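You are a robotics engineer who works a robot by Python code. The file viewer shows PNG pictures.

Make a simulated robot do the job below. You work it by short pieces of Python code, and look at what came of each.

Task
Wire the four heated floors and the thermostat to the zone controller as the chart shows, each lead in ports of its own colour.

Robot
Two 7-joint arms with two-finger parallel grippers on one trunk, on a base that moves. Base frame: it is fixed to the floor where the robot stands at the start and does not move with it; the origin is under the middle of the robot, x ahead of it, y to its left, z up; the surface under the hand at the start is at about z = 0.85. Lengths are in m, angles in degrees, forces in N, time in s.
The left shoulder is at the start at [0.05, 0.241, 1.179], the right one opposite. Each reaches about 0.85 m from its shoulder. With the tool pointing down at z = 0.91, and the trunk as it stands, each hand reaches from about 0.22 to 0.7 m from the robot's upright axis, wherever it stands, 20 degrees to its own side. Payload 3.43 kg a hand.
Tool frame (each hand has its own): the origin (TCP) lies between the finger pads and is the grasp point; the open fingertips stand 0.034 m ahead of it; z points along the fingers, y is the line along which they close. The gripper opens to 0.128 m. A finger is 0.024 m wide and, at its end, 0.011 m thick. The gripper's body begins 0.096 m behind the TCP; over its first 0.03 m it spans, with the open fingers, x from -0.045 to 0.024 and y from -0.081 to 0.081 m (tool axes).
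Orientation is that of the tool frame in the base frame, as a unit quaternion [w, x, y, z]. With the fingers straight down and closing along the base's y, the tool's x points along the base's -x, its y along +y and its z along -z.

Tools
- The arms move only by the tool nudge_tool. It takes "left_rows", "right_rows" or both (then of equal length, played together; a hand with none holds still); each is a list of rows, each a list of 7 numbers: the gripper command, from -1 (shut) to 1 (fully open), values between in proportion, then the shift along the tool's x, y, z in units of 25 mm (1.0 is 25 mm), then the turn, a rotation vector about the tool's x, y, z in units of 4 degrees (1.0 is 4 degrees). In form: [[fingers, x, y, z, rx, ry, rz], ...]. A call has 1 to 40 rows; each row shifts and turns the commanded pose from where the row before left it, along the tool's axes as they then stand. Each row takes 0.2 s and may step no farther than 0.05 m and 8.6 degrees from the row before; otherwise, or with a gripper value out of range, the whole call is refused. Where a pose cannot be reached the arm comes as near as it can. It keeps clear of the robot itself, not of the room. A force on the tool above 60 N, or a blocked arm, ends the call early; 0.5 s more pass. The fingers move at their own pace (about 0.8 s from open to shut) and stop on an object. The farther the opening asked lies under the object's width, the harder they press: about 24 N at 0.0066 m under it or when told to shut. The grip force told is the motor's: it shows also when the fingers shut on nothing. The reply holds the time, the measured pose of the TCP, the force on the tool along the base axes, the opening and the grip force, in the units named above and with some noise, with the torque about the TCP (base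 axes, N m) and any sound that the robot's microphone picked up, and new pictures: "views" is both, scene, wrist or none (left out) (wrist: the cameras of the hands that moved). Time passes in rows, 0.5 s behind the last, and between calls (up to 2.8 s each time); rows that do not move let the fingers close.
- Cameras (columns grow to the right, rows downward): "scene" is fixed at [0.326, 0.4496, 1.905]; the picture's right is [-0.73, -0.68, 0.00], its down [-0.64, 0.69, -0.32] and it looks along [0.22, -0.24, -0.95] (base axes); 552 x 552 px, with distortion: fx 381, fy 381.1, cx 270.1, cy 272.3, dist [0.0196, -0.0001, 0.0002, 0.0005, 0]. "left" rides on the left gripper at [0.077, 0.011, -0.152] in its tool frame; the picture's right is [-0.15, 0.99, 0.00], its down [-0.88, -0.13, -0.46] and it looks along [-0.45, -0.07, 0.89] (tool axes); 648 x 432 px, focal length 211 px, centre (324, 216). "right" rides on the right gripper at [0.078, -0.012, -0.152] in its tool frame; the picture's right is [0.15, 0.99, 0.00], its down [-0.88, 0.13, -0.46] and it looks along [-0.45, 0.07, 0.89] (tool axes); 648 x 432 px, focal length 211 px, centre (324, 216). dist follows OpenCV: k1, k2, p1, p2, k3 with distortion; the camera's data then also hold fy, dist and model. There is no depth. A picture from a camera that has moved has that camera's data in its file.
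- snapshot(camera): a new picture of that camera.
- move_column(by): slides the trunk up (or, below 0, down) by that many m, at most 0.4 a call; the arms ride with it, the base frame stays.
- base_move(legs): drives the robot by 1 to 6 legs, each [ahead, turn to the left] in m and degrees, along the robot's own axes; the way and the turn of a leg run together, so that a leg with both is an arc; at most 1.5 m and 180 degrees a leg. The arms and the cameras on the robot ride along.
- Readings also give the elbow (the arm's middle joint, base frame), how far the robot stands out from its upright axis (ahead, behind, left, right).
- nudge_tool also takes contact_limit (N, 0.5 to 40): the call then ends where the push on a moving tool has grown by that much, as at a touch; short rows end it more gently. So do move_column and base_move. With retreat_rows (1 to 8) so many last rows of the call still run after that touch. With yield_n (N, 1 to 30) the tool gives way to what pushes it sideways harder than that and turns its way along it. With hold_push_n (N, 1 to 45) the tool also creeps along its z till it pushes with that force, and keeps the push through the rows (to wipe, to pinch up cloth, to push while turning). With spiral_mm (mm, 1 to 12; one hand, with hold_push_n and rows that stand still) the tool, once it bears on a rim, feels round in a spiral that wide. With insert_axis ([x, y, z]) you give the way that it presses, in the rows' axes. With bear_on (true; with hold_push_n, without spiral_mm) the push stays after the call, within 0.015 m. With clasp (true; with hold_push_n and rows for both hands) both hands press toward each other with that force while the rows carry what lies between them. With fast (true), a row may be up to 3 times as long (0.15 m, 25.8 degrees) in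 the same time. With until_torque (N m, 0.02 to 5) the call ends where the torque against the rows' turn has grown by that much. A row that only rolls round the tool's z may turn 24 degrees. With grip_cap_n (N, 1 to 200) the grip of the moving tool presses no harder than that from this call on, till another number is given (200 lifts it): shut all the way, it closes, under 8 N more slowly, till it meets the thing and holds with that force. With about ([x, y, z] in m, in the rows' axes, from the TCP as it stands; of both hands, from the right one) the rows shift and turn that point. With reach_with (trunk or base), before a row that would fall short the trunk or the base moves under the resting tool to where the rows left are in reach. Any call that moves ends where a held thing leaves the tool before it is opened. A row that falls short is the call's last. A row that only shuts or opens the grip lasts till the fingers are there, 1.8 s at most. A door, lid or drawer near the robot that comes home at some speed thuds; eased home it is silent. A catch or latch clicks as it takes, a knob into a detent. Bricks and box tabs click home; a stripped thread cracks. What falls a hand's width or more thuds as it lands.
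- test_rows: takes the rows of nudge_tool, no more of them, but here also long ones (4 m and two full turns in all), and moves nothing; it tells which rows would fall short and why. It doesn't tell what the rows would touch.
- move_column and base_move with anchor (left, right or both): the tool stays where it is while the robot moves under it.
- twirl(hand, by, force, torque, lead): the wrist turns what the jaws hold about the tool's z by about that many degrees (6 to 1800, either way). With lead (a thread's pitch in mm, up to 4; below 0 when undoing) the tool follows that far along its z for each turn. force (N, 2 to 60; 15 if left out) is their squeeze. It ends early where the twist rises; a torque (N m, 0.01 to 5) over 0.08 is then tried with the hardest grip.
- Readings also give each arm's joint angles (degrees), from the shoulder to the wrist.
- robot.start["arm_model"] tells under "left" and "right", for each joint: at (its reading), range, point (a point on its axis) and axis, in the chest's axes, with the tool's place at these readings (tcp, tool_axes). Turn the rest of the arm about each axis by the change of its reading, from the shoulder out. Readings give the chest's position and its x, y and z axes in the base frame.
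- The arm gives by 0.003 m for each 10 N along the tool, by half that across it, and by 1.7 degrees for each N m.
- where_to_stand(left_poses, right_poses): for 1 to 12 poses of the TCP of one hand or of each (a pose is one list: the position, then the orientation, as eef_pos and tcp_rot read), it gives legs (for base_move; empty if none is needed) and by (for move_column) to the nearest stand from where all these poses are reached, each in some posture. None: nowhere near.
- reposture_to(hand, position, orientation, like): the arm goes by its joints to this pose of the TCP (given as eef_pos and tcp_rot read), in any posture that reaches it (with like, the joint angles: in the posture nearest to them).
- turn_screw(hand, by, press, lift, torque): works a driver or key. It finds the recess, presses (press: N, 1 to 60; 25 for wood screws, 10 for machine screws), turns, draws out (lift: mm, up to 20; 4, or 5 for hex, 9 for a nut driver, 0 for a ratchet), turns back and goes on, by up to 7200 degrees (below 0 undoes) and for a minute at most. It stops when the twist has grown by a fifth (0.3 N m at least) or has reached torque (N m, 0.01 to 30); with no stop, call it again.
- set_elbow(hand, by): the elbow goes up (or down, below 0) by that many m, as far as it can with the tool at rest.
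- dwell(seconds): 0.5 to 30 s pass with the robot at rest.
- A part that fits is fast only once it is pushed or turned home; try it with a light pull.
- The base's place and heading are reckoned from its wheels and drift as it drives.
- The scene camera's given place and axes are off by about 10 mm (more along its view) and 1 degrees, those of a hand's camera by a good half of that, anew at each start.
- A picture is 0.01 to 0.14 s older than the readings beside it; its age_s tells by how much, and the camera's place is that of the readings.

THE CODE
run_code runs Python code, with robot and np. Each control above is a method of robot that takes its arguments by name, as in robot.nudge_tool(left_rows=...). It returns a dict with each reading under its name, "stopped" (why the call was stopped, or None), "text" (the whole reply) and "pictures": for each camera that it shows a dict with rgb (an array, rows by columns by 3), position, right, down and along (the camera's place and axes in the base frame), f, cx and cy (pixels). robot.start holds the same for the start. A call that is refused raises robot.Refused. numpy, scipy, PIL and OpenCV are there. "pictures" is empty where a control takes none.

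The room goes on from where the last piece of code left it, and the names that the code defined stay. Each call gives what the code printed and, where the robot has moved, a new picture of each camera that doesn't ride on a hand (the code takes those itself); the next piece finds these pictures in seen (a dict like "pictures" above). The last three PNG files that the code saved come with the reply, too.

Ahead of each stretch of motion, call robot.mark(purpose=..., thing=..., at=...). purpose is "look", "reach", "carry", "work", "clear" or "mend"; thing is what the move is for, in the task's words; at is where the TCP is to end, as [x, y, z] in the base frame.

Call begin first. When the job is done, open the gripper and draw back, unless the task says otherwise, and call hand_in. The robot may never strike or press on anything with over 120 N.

Request:
begin()

```text
The code runs in /workdir/runs/start0.
t: 0.0
left_eef_pos: [0.2387, 0.1901, 1.1987]
left_tcp_rot: [0.0, -0.001, 1.0, -0.003]
left_force: [0.3, 0.3, 0.2]
left_ft_torque: [0.0, 0.0, 0.0]
left_gripper_width: 0.1281
left_grip_force: 0.1
left_joint angles: [118.3, 46.9, -60.9, 123.7, -41.7, 115.2, -86.2]
left_elbow: [0.2412, 0.454, 1.2933]
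right_eef_pos: [0.3014, -0.0432, 1.1822]
right_tcp_rot: [0.0, 0.001, 1.0, 0.0]
right_force: [-0.2, -0.3, -0.8]
right_ft_torque: [-0.01, -0.02, 0.02]
right_gripper_width: 0.1282
right_grip_force: 0.1
right_joint angles: [108.2, 16.0, -61.6, 105.9, -61.5, 115.2, -79.2]
right_elbow: [0.3355, -0.311, 1.2808]
trunk travel left (down, up): [-0.35, 0.051]
robot x, y, heading: [-0.0009, -0.0029, 0.0]
stands out: [0.399, 0.28, 0.524, 0.373]
chest position: [-0.0021, -0.0002, 1.1792]
chest axes: [[1.0, 0.0, 0.0], [0.0, 1.0, 0.0], [0.0, 0.0, 1.0]]
at 0 s; pictures: scene
```

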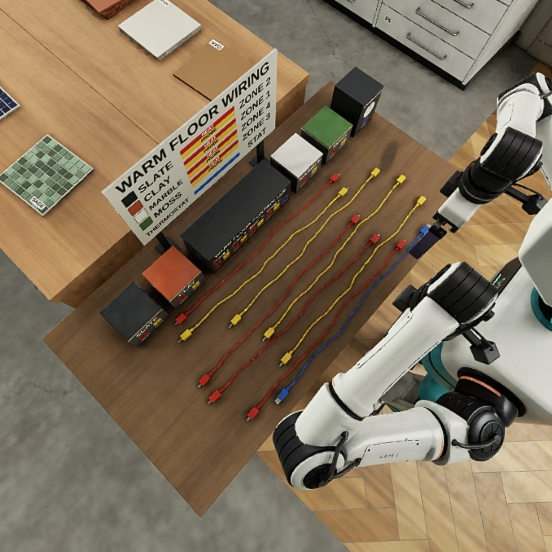

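```python
from PIL import Image
import cv2, json
print({k:(v if k not in('pictures',) else list(v)) for k,v in robot.start.items()})
P={}
for c in ['scene','left','right']:
    r=robot.snapshot(camera=c)
    p=r['pictures'][c]; P[c]=p
    print(c,{k:v for k,v in p.items() if k!='rgb'})
    im=Image.fromarray(p['rgb'])
    im.resize((im.width*2,im.height*2),Image.LANCZOS).save(f'{c}.png')
```

```text
{'stopped': None, 'text': 't: 0.0\nleft_eef_pos: [0.2387, 0.1901, 1.1987]\nleft_tcp_rot: [0.0, -0.001, 1.0, -0.003]\nleft_force: [0.3, 0.3, 0.2]\nleft_ft_torque: [0.0, 0.0, 0.0]\nleft_gripper_width: 0.1281\nleft_grip_force: 0.1\nleft_joint angles: [118.3, 46.9, -60.9, 123.7, -41.7, 115.2, -86.2]\nleft_elbow: [0.2412, 0.454, 1.2933]\nright_eef_pos: [0.3014, -0.0432, 1.1822]\nright_tcp_rot: [0.0, 0.001, 1.0, 0.0]\nright_force: [-0.2, -0.3, -0.8]\nright_ft_torque: [-0.01, -0.02, 0.02]\nright_gripper_width: 0.1282\nright_grip_force: 0.1\nright_joint angles: [108.2, 16.0, -61.6, 105.9, -61.5, 115.2, -79.2]\nright_elbow: [0.3355, -0.311, 1.2808]\ntrunk travel left (down, up): [-0.35, 0.051]\nrobot x, y, heading: [-0.0009, -0.0029, 0.0]\nstands out: [0.399, 0.28, 0.524, 0.373]\nchest position: [-0.0021, -0.0002, 1.1792]\nchest axes: [[1.0, 0.0, 0.0], [0.0, 1.0, 0.0], [0.0, 0.0, 1.0]]', 't': 0.0, 'left_eef_pos': [0.2387, 0.1901, 1.1987], 'left_tcp_rot': [0.0, -0.001, 1.0, -0.003], 'left_force': [0.3, 0.3, 0.2], 'left_ft_torque': [0.0, 0.0, 0.0], 'left_gripper_width': 0.1281, 'left_grip_force': 0.1, 'left_joint angles': [118.3, 46.9, -60.9, 123.7, -41.7, 115.2, -86.2], 'left_elbow': [0.2412, 0.454, 1.2933], 'right_eef_pos': [0.3014, -0.0432, 1.1822], 'right_tcp_rot': [0.0, 0.001, 1.0, 0.0], 'right_force': [-0.2, -0.3, -0.8], 'right_ft_torque': [-0.01, -0.02, 0.02], 'right_gripper_width':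 0.1282, 'right_grip_force': 0.1, 'right_joint angles': [108.2, 16.0, -61.6, 105.9, -61.5, 115.2, -79.2], 'right_elbow': [0.3355, -0.311, 1.2808], 'trunk travel left (down, up)': [-0.35, 0.051], 'robot x, y, heading': [-0.0009, -0.0029, 0.0], 'stands out': [0.399, 0.28, 0.524, 0.373], 'chest position': [-0.0021, -0.0002, 1.1792], 'chest axes': [[1.0, 0.0, 0.0], [0.0, 1.0, 0.0], [0.0, 0.0, 1.0]], 'pictures': ['scene', 'right', 'left'], 'arm_model': {'left': {'at': [118.3, 46.86, -60.87, 123.73, -41.67, 115.16, -86.17], 'range': [[-66.0, 170.0], [-23.0, 147.0], [-147.0, 147.0], [2.0, 144.0], [-164.0, 164.0], [-115.0, 115.0], [-172.0, 172.0]], 'point': [[0.05, 0.1767, 0.0], [0.05, 0.2411, 0.0], [0.106, 0.309, 0.0302], [0.2432, 0.4554, 0.1151], [0.2512, 0.3743, 0.1697], [0.2391, 0.1903, 0.257], [0.2391, 0.1902, 0.202]], 'axis': [[0.0, -1.0, 0.0], [-0.4742, 0.0, 0.8804], [-0.602, -0.7297, -0.3242], [0.7269, -0.3328, -0.6007], [0.0594, 0.9019, -0.4278], [0.9978, -0.0656, 0.0003], [-0.0001, 0.0029, 1.0]], 'slides': [False, False, False, False, False, False, False], 'tcp': [0.2391, 0.1897, 0.021], 'tool_axes': [[-1.0, -0.0012, -0.0001], [-0.0012, 1.0, -0.0029], [0.0001, -0.0029, -1.0]]}, 'right': {'at': [108.19, 16.02, -61.63, 105.85, -61.46, 115.16, -79.17], 'range': [[-66.0, 170.0], [-23.0, 147.0], [-147.0, 147.0], [2.0, 144.0], [-164.0, 164.0], [-115.0, 115.0], [-172.0, 172.0]], 'point': [[0.05, -0.1768, 0.0], [0.05, -0.2412, 0.0], [0.1349, -0.2668, 0.0279], [0.3347, -0.3098, 0.1036], [0.3364, -0.2251, 0.153], [0.3017, -0.0438, 0.2398], [0.3017, -0.0438, 0.1848]], 'axis': [[0.0, -1.0, 0.0], [0.3122, 0.0, -0.95], [0.9131, -0.276, 0.3], [-0.3993, -0.4567, 0.795], [-0.1702, 0.8889, 0.4252], [-0.9822, -0.188, -0.0002], [0.0002, 0.0001, -1.0]], 'slides': [False, False, False, False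, False, False, False], 'tcp': [0.3017, -0.0438, 0.0038], 'tool_axes': [[-1.0, 0.0, -0.0002], [0.0, 1.0, 0.0001], [0.0002, 0.0001, -1.0]]}}}
scene {'position': array([0.326 , 0.4496, 1.905 ]), 'right': array([-0.7327, -0.6806,  0.    ]), 'down': array([-0.644 ,  0.6933, -0.3233]), 'along': array([ 0.22  , -0.2369, -0.9463]), 'f': 381.0, 'cx': 270.1, 'cy': 272.3, 'fy': 381.1, 'dist': array([ 0.0196, -0.0001,  0.0002,  0.0005,  0.    ]), 'model': 'radial', 'age_s': 0.11}
left {'position': array([0.1611, 0.2004, 1.3519]), 'right': array([ 0.1453,  0.9894, -0.0023]), 'down': array([ 0.8802, -0.1282,  0.4568]), 'along': array([ 0.4517, -0.0684, -0.8896]), 'f': 210.9, 'cx': 324.0, 'cy': 216.0, 'age_s': 0.084}
right {'position': array([ 0.2247, -0.0544,  1.3345]), 'right': array([-1.455e-01,  9.893e-01,  1.000e-04]), 'down': array([0.8807, 0.1295, 0.4556]), 'along': array([ 0.4508,  0.0663, -0.8901]), 'f': 210.9, 'cx': 324.0, 'cy': 216.0, 'age_s': 0.09}
at 0 s; pictures: scene.png, left.png, right.png
```

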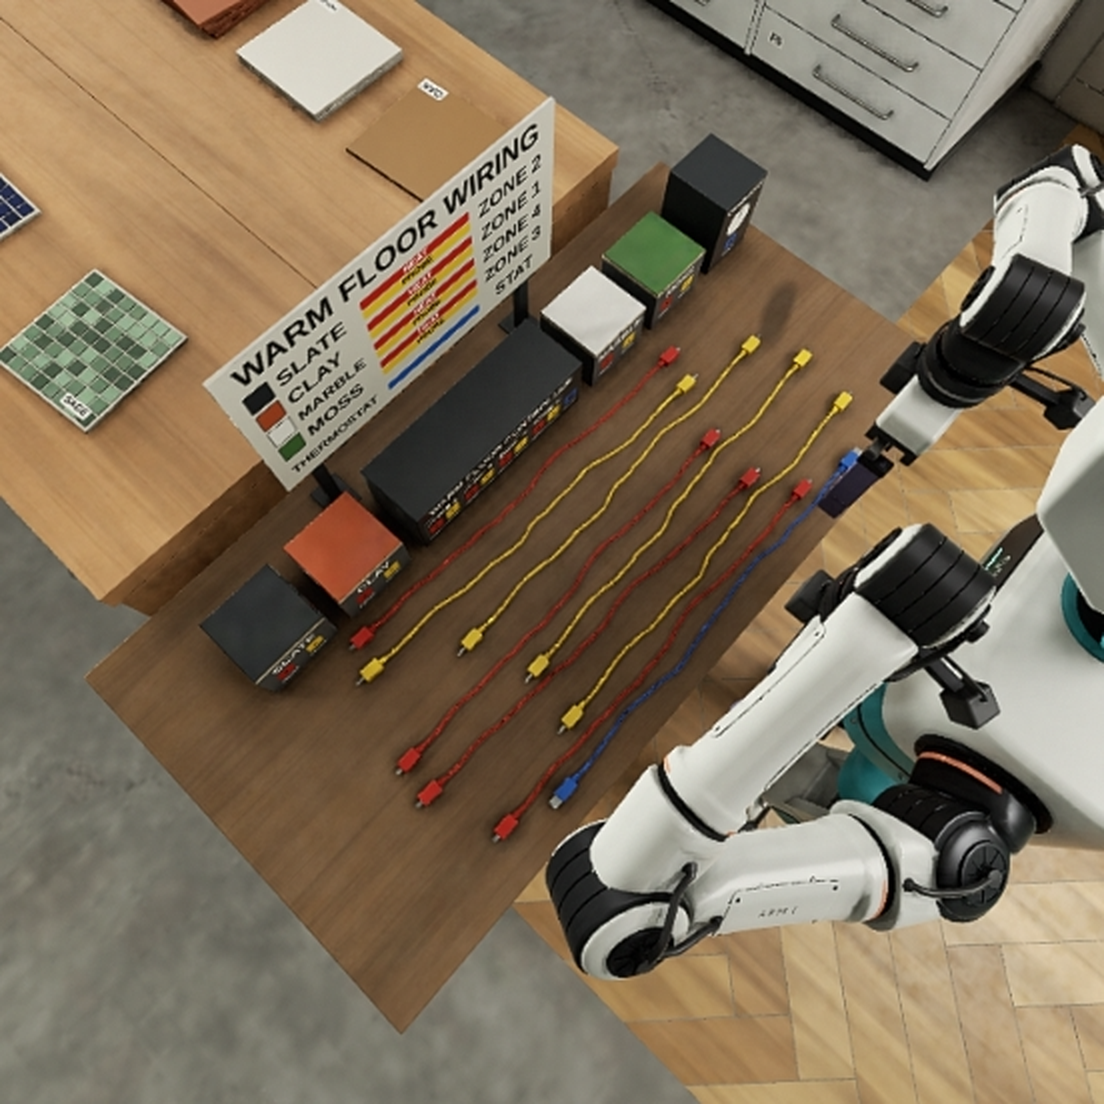

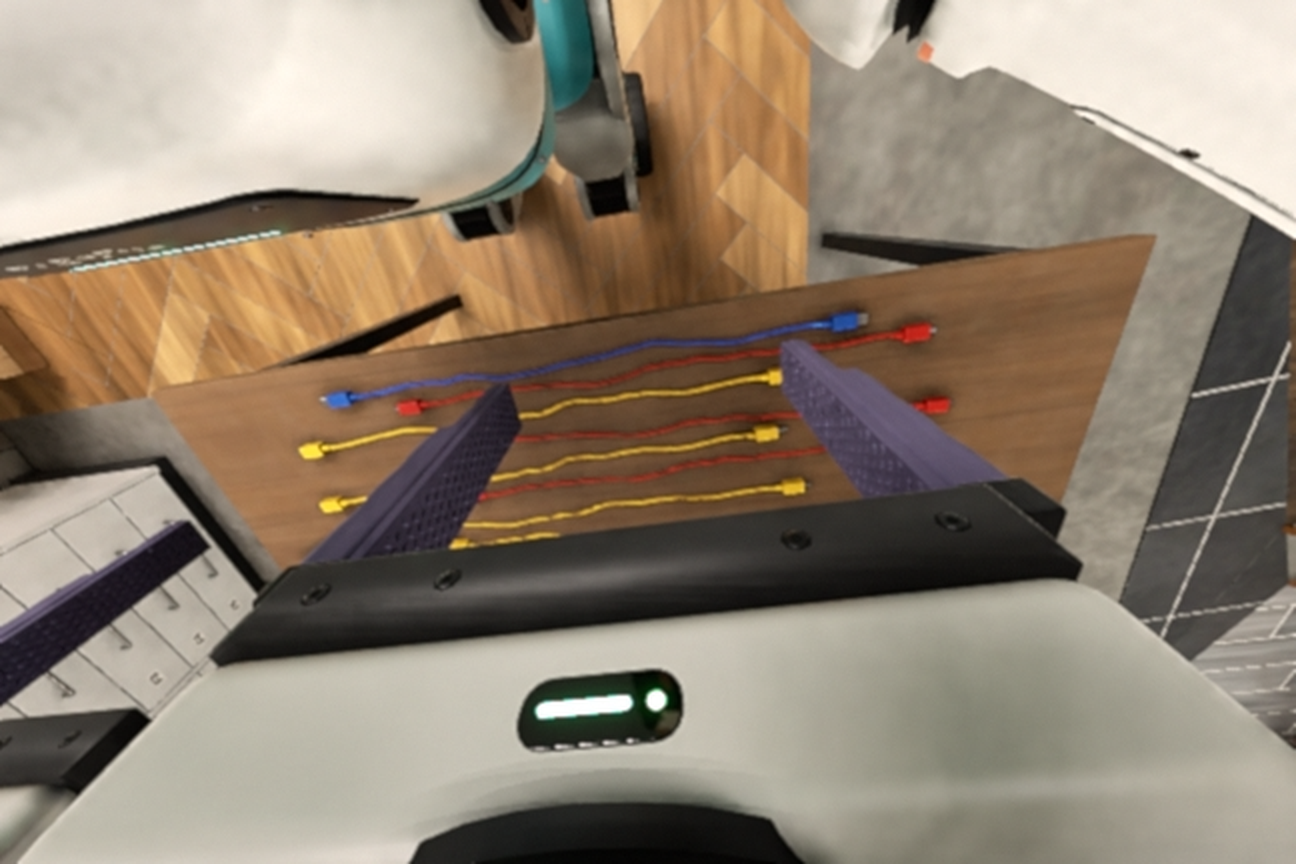

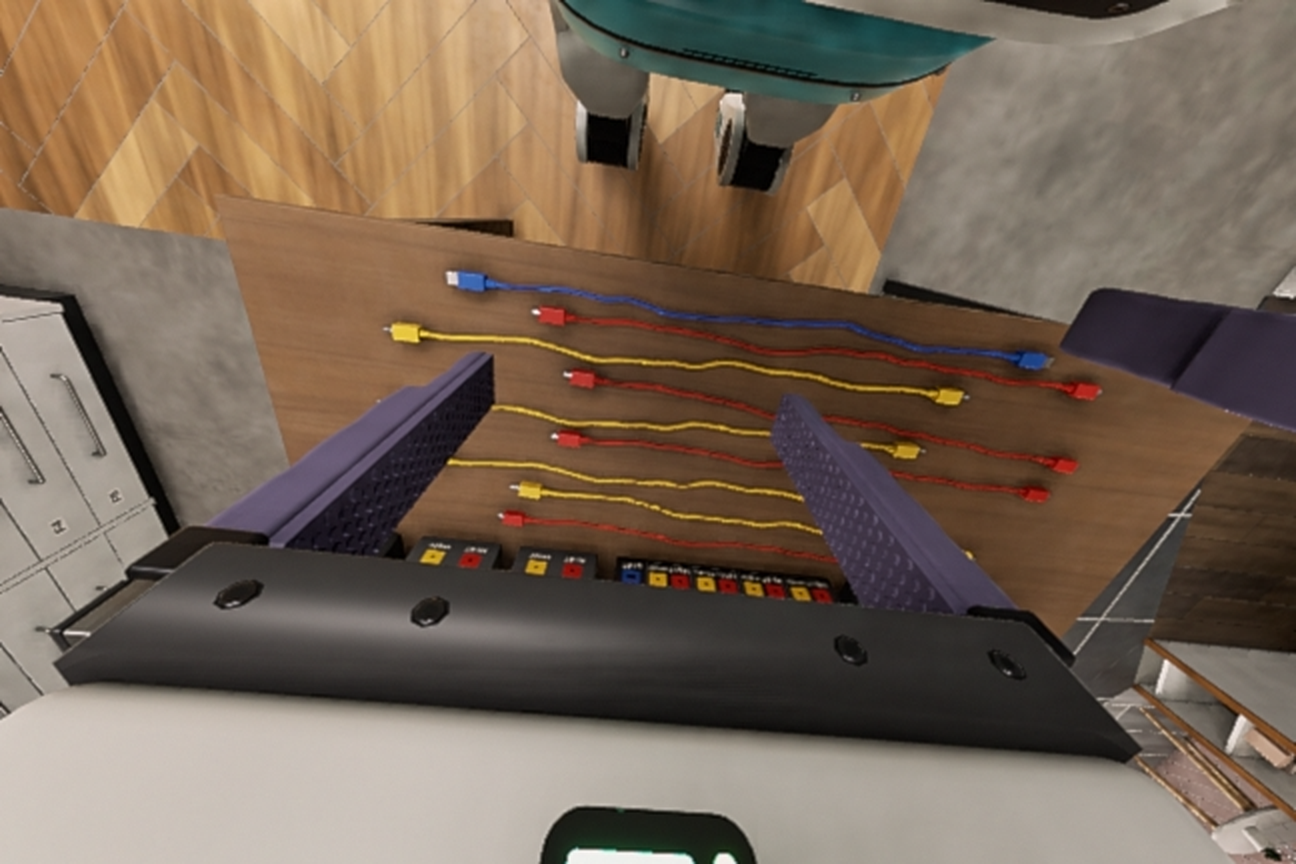

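```python
def proj(p,X):
    X=np.asarray(X,float); d=X-p['position']
    x=d@p['right']/(d@p['along']); y=d@p['down']/(d@p['along'])
    if 'dist' in p and p.get('dist') is not None:
        k1,k2,p1,p2,k3=p['dist']; r2=x*x+y*y; f=1+k1*r2+k2*r2*r2+k3*r2**3
        x,y=x*f+2*p1*x*y+p2*(r2+2*x*x), y*f+p1*(r2+2*y*y)+2*p2*x*y
    return np.stack([p['cx']+p['f']*x,p['cy']+p.get('fy',p['f'])*y],-1)
def ray(p,u,v):
    x=(u-p['cx'])/p['f']; y=(v-p['cy'])/p.get('fy',p['f'])
    if 'dist' in p and p.get('dist') is not None:
        K=np.array([[1,0,0],[0,1,0],[0,0,1.]])
        x,y=cv2.undistortPoints(np.array([[[x,y]]],float),K,np.array(p['dist']))[0,0]
    d=p['along']+x*p['right']+y*p['down']
    return d/np.linalg.norm(d)
def hit(p,u,v,val=0.85,ax=2):
    d=ray(p,u,v); t=(val-p['position'][ax])/d[ax]
    return p['position']+t*d
from PIL import ImageDraw
def ortho(p,xr=(0.15,0.75),yr=(-0.6,0.7),z=0.85,s=1000,grid=0.1):
    # picture: up=+x, left=+y
    W=int((yr[1]-yr[0])*s);H=int((xr[1]-xr[0])*s)
    ys=yr[1]-(np.arange(W)+.5)/s; xs=xr[1]-(np.arange(H)+.5)/s
    Y,X=np.meshgrid(ys,xs); uv=proj(p,np.stack([X,Y,np.full_like(X,z)],-1)).astype(np.float32)
    im=Image.fromarray(cv2.remap(p['rgb'],uv[...,0],uv[...,1],cv2.INTER_CUBIC))
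    d=ImageDraw.Draw(im)
    if grid:
        for x in np.arange(np.ceil(xr[0]/grid)*grid,xr[1],grid):
            v=(xr[1]-x)*s; d.line([(0,v),(12,v)],fill='cyan'); d.text((14,v-5),f'{x:.2f}',fill='cyan')
            for y in np.arange(np.ceil(yr[0]/grid)*grid,yr[1],grid):
                u=(yr[1]-y)*s; d.line([(u-3,v),(u+3,v)],fill='cyan'); d.line([(u,v-3),(u,v+3)],fill='cyan')
        for y in np.arange(np.ceil(yr[0]/grid)*grid,yr[1],grid):
            u=(yr[1]-y)*s; d.text((u-10,2),f'{y:.2f}',fill='cyan')
    return im
def crop(p,box,s,name=None):
    im=Image.fromarray(p['rgb']).crop(box); im=im.resize((int(im.width*s),int(im.height*s)),Image.BICUBIC)
    if name: im.save(name)
    return im
def avg(cam,n=6):
    ps=[robot.snapshot(camera=cam)['pictures'][cam] for i in range(n)]
    p=dict(ps[-1]); p['rgb']=np.mean([q['rgb'].astype(float) for q in ps],0).round().astype(np.uint8)
    return p
S0=avg('scene'); R0=avg('right'); L0=avg('left')
ortho(S0,(0.15,0.85),(-0.55,0.65),z=0.86,s=1200).save('a.png')
crop(S0,(90,40,390,350),4,'b.png')
ortho(R0,(0.15,0.85),(-0.55,0.65),z=0.86,s=1200).save('c.png')
```

```text
at 0 s; pictures: a.png, b.png, c.png
```

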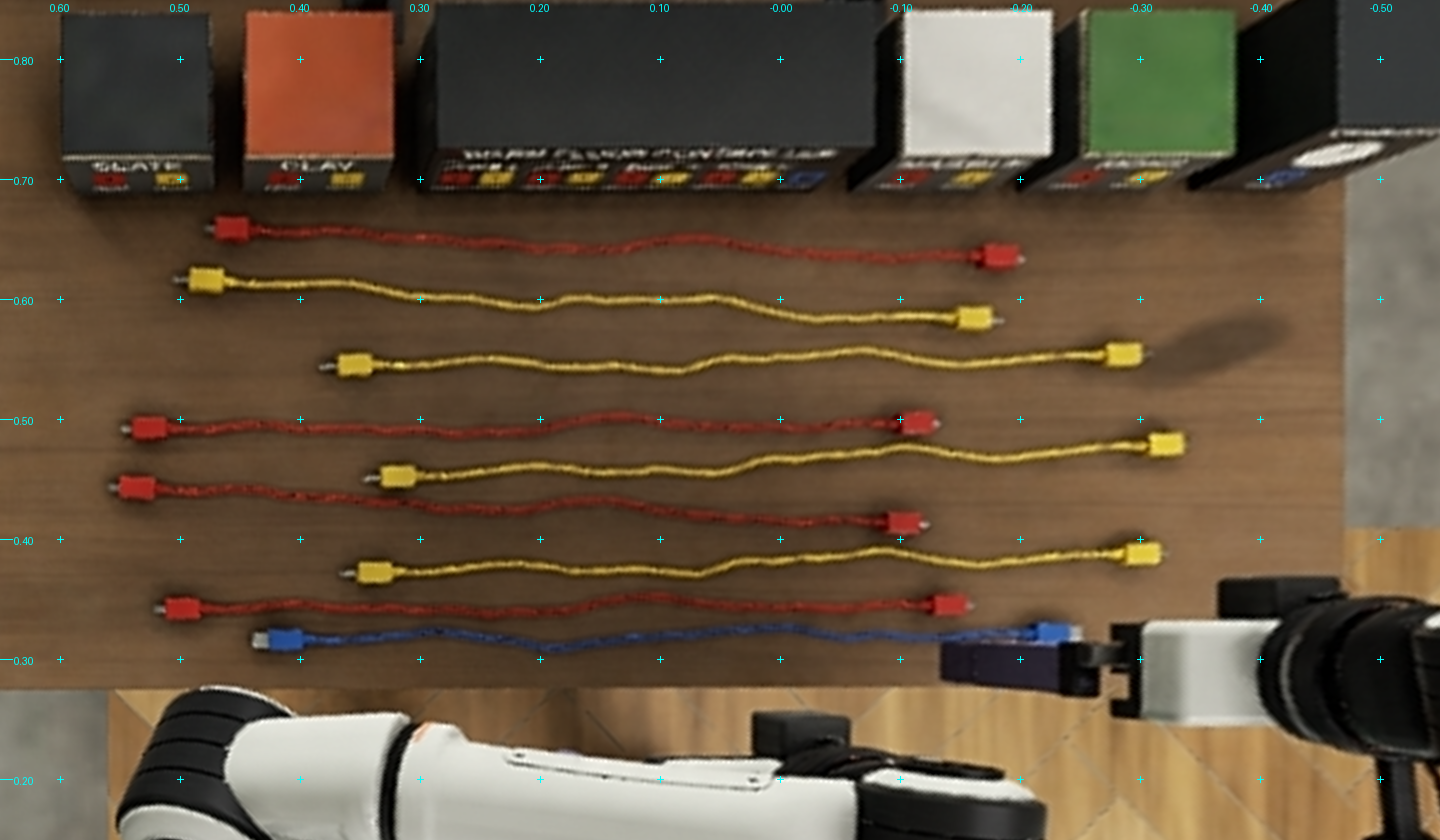

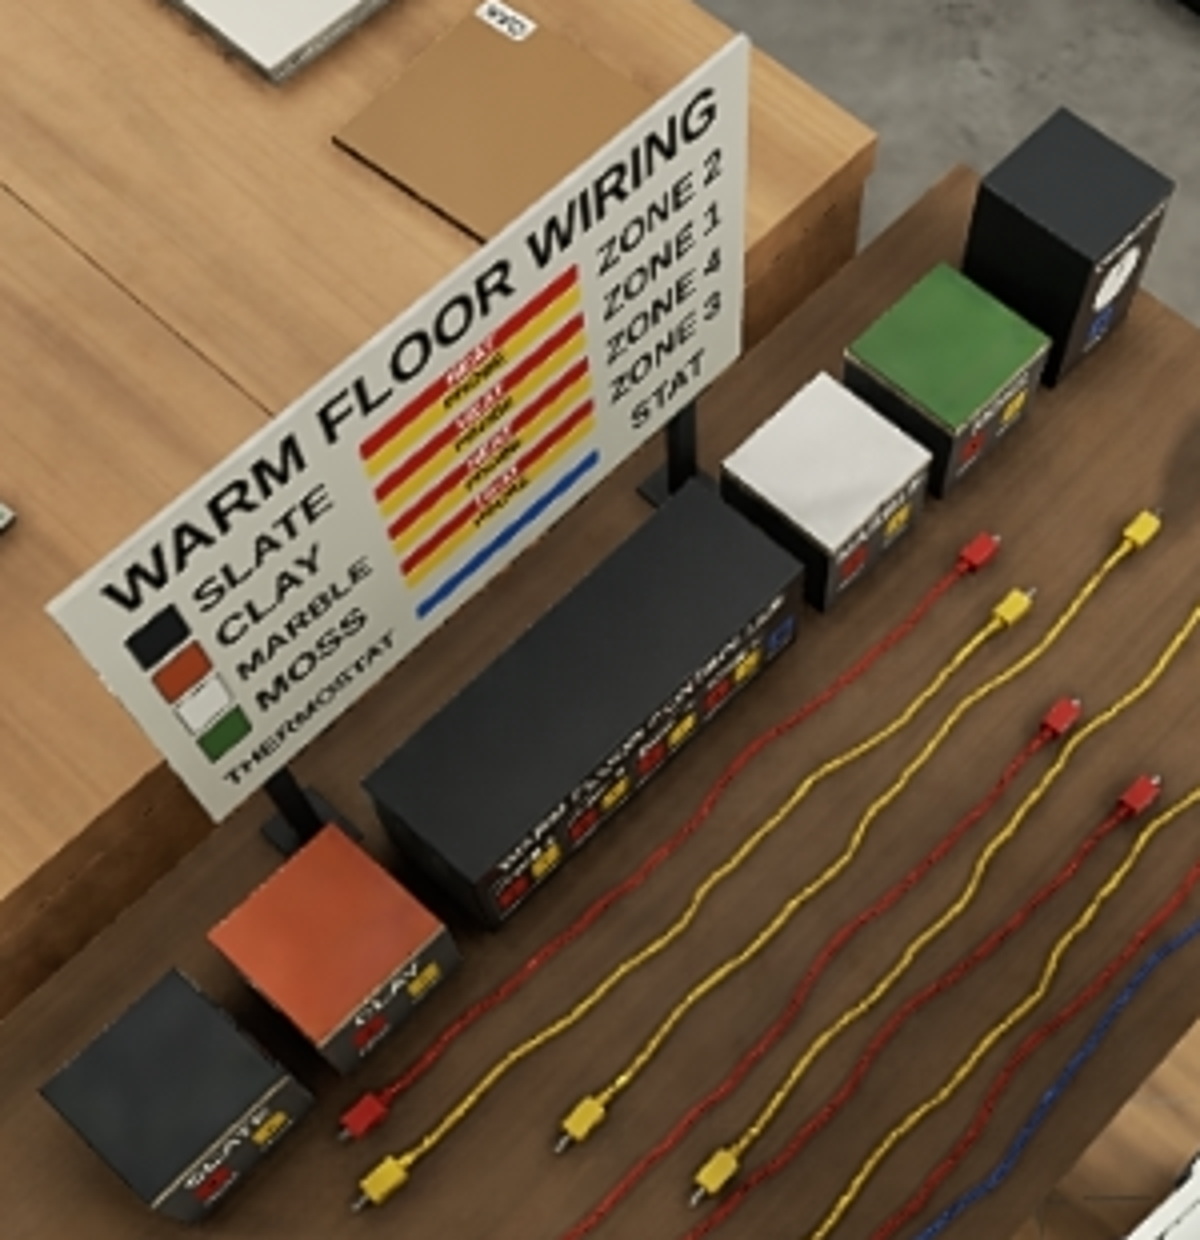

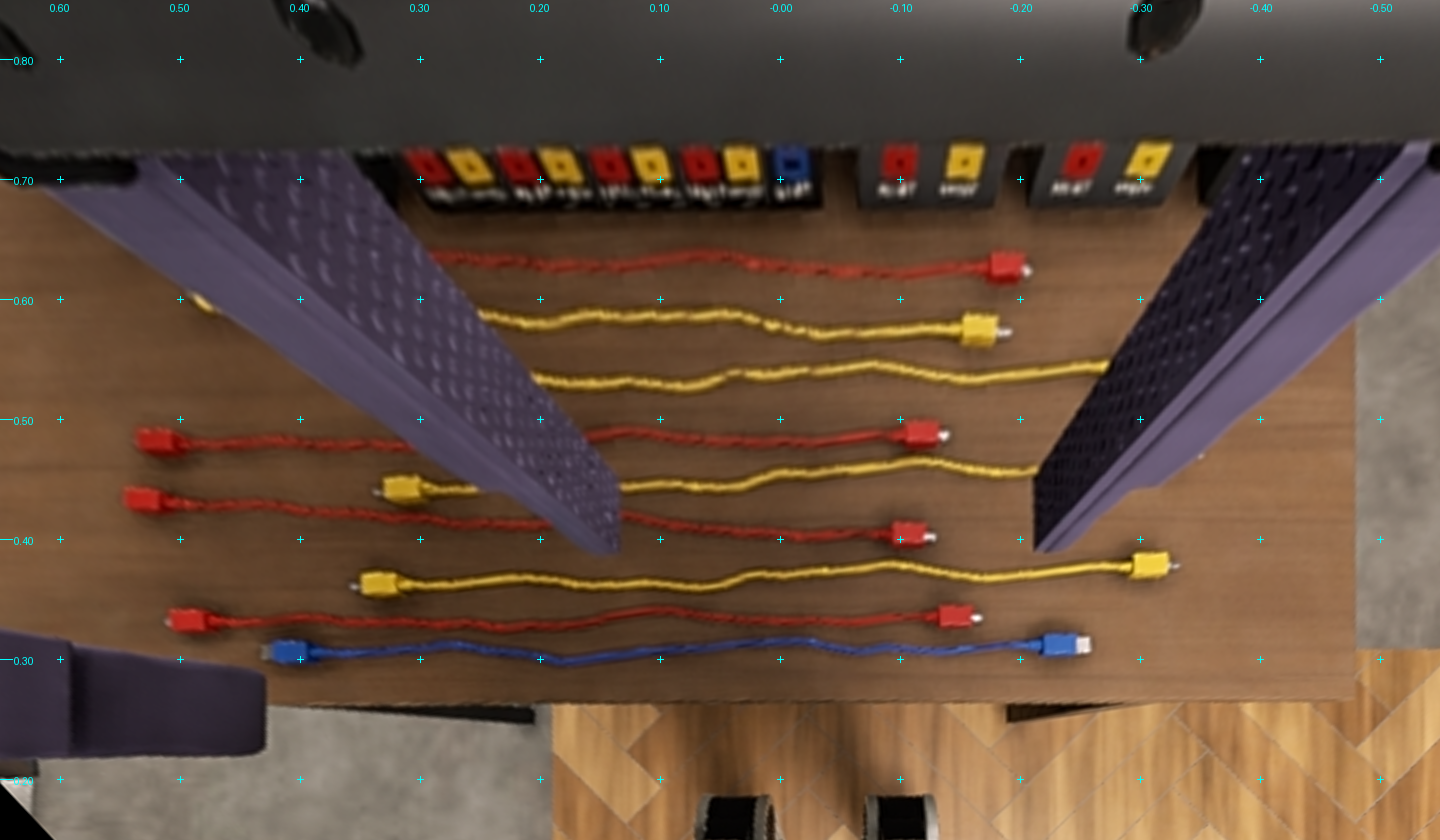

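```python
def front(p,x=0.69,yr=(-0.5,0.65),zr=(0.83,1.0),s=1200,grid=0.05):
    W=int((yr[1]-yr[0])*s);H=int((zr[1]-zr[0])*s)
    ys=yr[1]-(np.arange(W)+.5)/s; zs=zr[1]-(np.arange(H)+.5)/s
    Y,Z=np.meshgrid(ys,zs); uv=proj(p,np.stack([np.full_like(Y,x),Y,Z],-1)).astype(np.float32)
    im=Image.fromarray(cv2.remap(p['rgb'],uv[...,0],uv[...,1],cv2.INTER_CUBIC))
    d=ImageDraw.Draw(im)
    if grid:
        for z in np.arange(np.ceil(zr[0]/grid)*grid,zr[1],grid):
            v=(zr[1]-z)*s; d.line([(0,v),(12,v)],fill='cyan'); d.text((14,v-5),f'{z:.3f}',fill='cyan')
        for y in np.arange(np.ceil(yr[0]/grid)*grid,yr[1],grid):
            u=(yr[1]-y)*s; d.text((u-10,2),f'{y:.3f}',fill='cyan'); d.line([(u,12),(u,22)],fill='cyan')
    return im
def vstack(ims):
    W=max(i.width for i in ims); o=Image.new('RGB',(W,sum(i.height for i in ims))); y=0
    for i in ims: o.paste(i,(0,y)); y+=i.height
    return o
def hstack(ims):
    H=max(i.height for i in ims); o=Image.new('RGB',(sum(i.width for i in ims),H)); x=0
    for i in ims: o.paste(i,(x,0)); x+=i.width
    return o
S0=avg('scene',16)
vstack([front(S0,0.693,(-0.5,0.65),(0.83,1.03),1300),front(S0,0.693,(-0.07,0.33),(0.83,0.97),3700),front(R0,0.682,(-0.5,0.65),(0.83,1.0),1300)]).save('a.png')
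front(S0,0.86,(-0.15,0.45),(0.9,1.35),2000).save('b.png')
crop(R0,(180,100,560,320),4,'c.png')
```

```text
at 0 s; pictures: a.png, b.png, c.png
```

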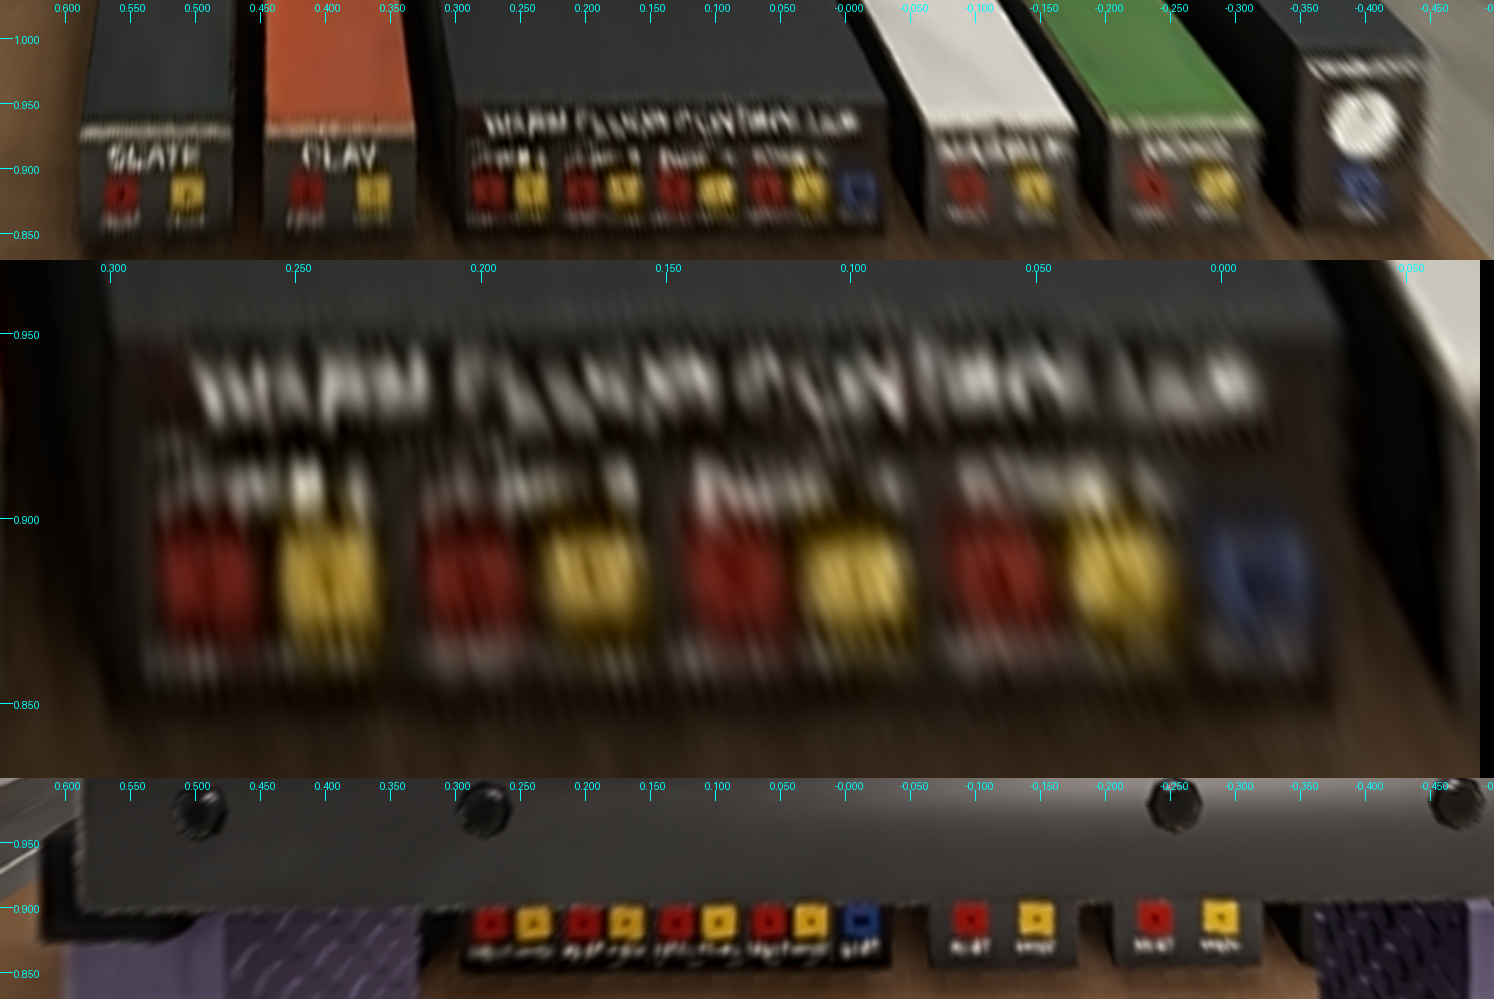

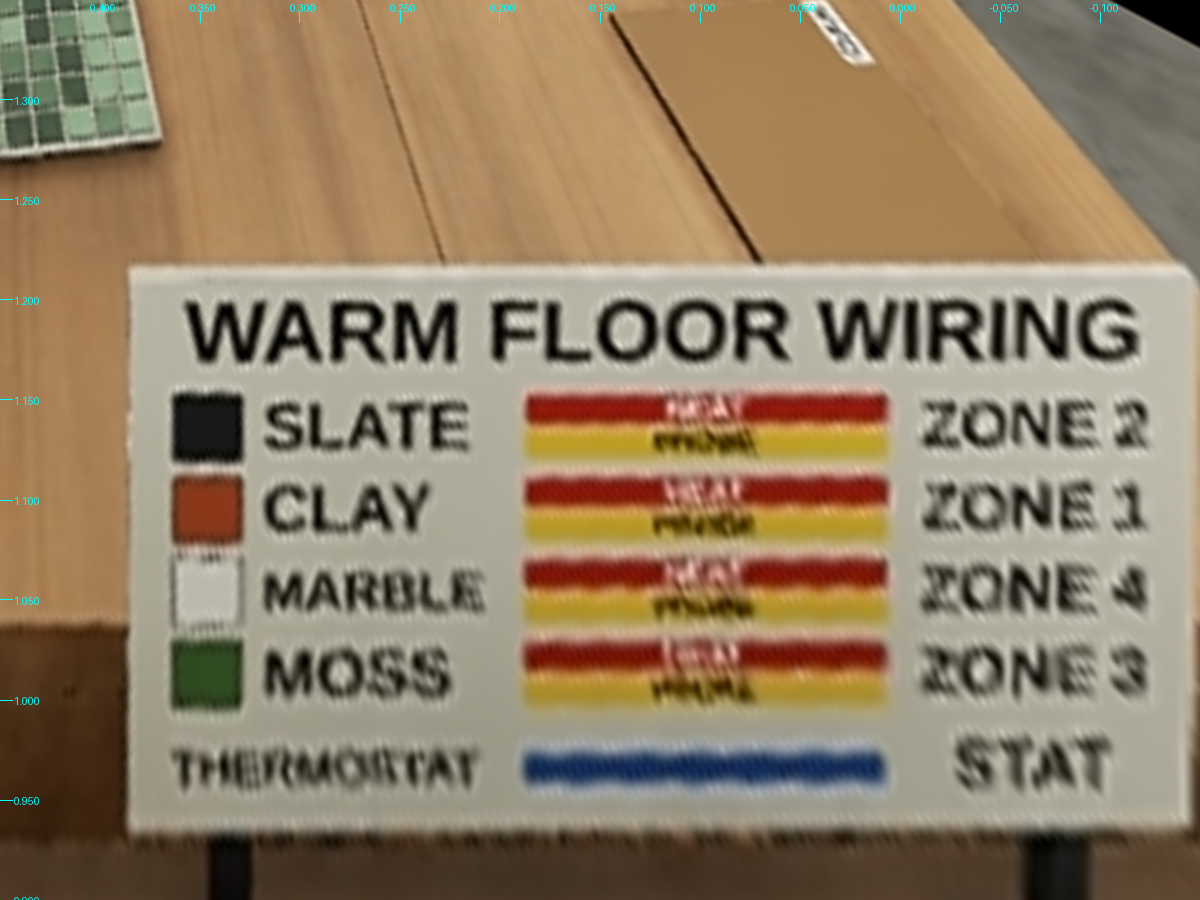

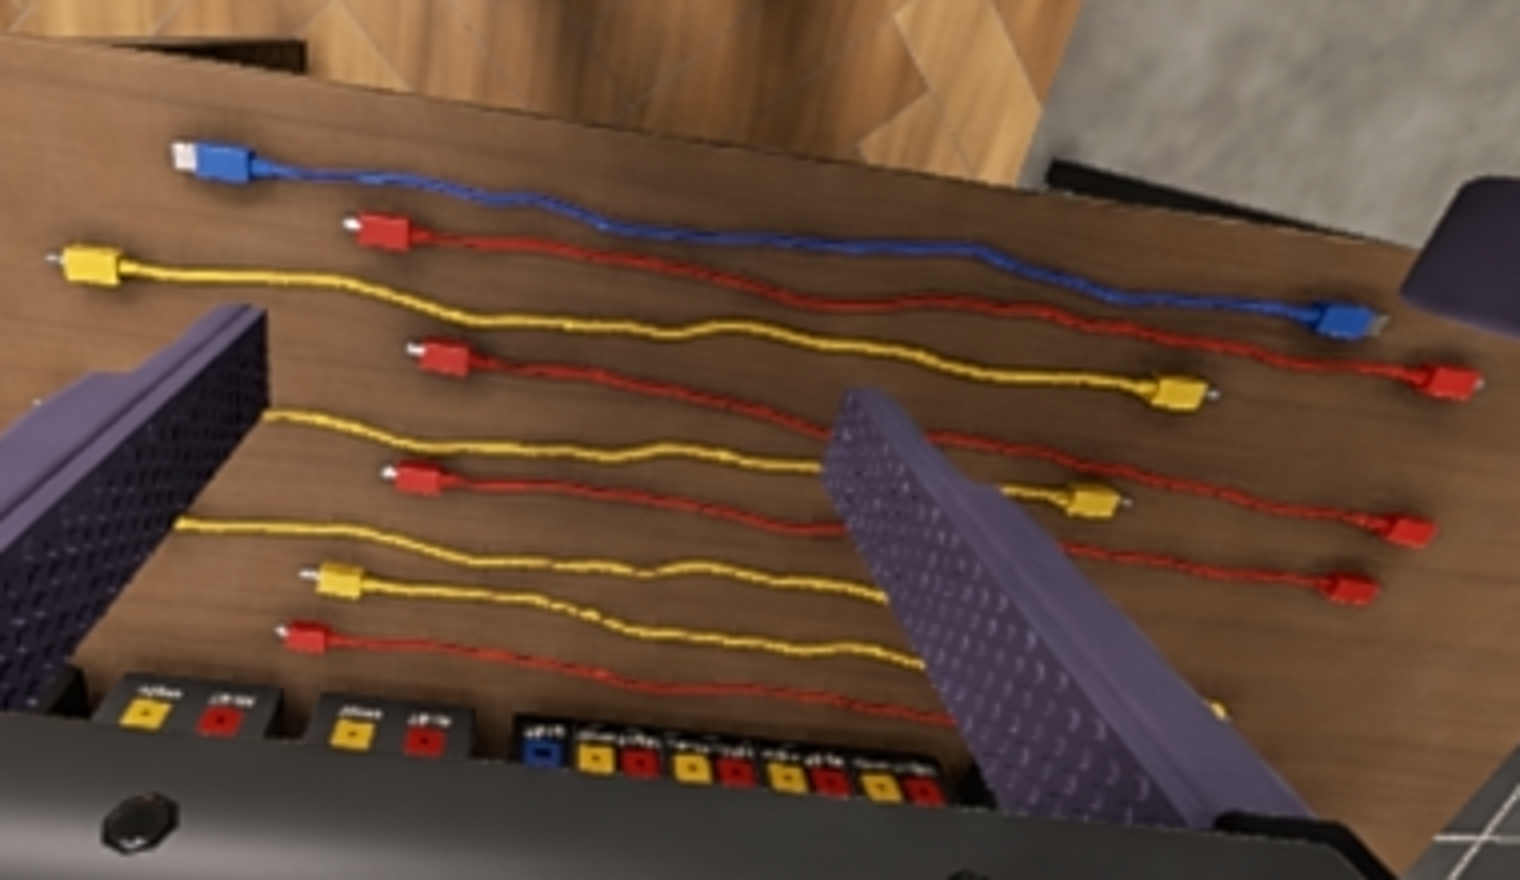

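```python
from scipy.spatial.transform import Rotation as Rot
def q2R(q): return Rot.from_quat([q[1],q[2],q[3],q[0]]).as_matrix()
def R2q(R):
    q=Rot.from_matrix(R).as_quat(); return [q[3],q[0],q[1],q[2]]
r=robot.snapshot(camera='right'); print(list(r.keys())); print(r['text'])
st=robot.start
def planeimg(p,O,U,V,ur,vr,s,grid=0.01):
    W=int((ur[1]-ur[0])*s);H=int((vr[1]-vr[0])*s)
    us=ur[0]+(np.arange(W)+.5)/s; vs=vr[0]+(np.arange(H)+.5)/s
    A,B=np.meshgrid(us,vs); X=O+A[...,None]*U+B[...,None]*V
    uv=proj(p,X).astype(np.float32)
    im=Image.fromarray(cv2.remap(p['rgb'],uv[...,0],uv[...,1],cv2.INTER_CUBIC))
    d=ImageDraw.Draw(im)
    if grid:
        for a in np.arange(np.ceil(ur[0]/grid)*grid,ur[1],grid):
            u=(a-ur[0])*s; d.text((u-8,2),f'{a*1000:.0f}',fill='cyan')
            for b in np.arange(np.ceil(vr[0]/grid)*grid,vr[1],grid):
                v=(b-vr[0])*s; d.line([(u-2,v),(u+2,v)],fill='cyan'); d.line([(u,v-2),(u,v+2)],fill='cyan')
        for b in np.arange(np.ceil(vr[0]/grid)*grid,vr[1],grid):
            d.text((2,(b-vr[0])*s-5),f'{b*1000:.0f}',fill='cyan')
    return im
ims=[]
for h,p in (('left',L0),('right',R0)):
    R=q2R(st[h+'_tcp_rot']); t=np.array(st[h+'_eef_pos'])
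    print(h,R.T@(p['position']-t),R.T@p['right'],R.T@p['down'],R.T@p['along'])
    ims.append(planeimg(p,t+0.012*R[:,0],R[:,1],R[:,2],(-0.1,0.1),(-0.06,0.06),6000))
vstack(ims).save('a.png')
hstack([crop(R0,(500,120,648,240),5),crop(L0,(0,230,148,380),4)]).save('b.png')
ortho(R0,(0.28,0.52),(-0.36,-0.06),z=0.864,s=4500,grid=0.02).save('c.png')
```

```text
['stopped', 'text', 'taken', 'pictures']
taken
left [ 0.07758016  0.0095358  -0.15325951] [-0.1472785   0.98910341 -0.00363551] [-0.8799391  -0.13269859 -0.4560173 ] [-0.45156764 -0.06396448  0.88999709]
right [ 0.07667745 -0.01135338 -0.1523    ] [ 1.47478307e-01  9.89007022e-01 -1.00000000e-04] [-0.88043924  0.13126114 -0.4556    ] [-0.4506665   0.06720147  0.8901    ]
at 0 s; pictures: a.png, b.png, c.png
```

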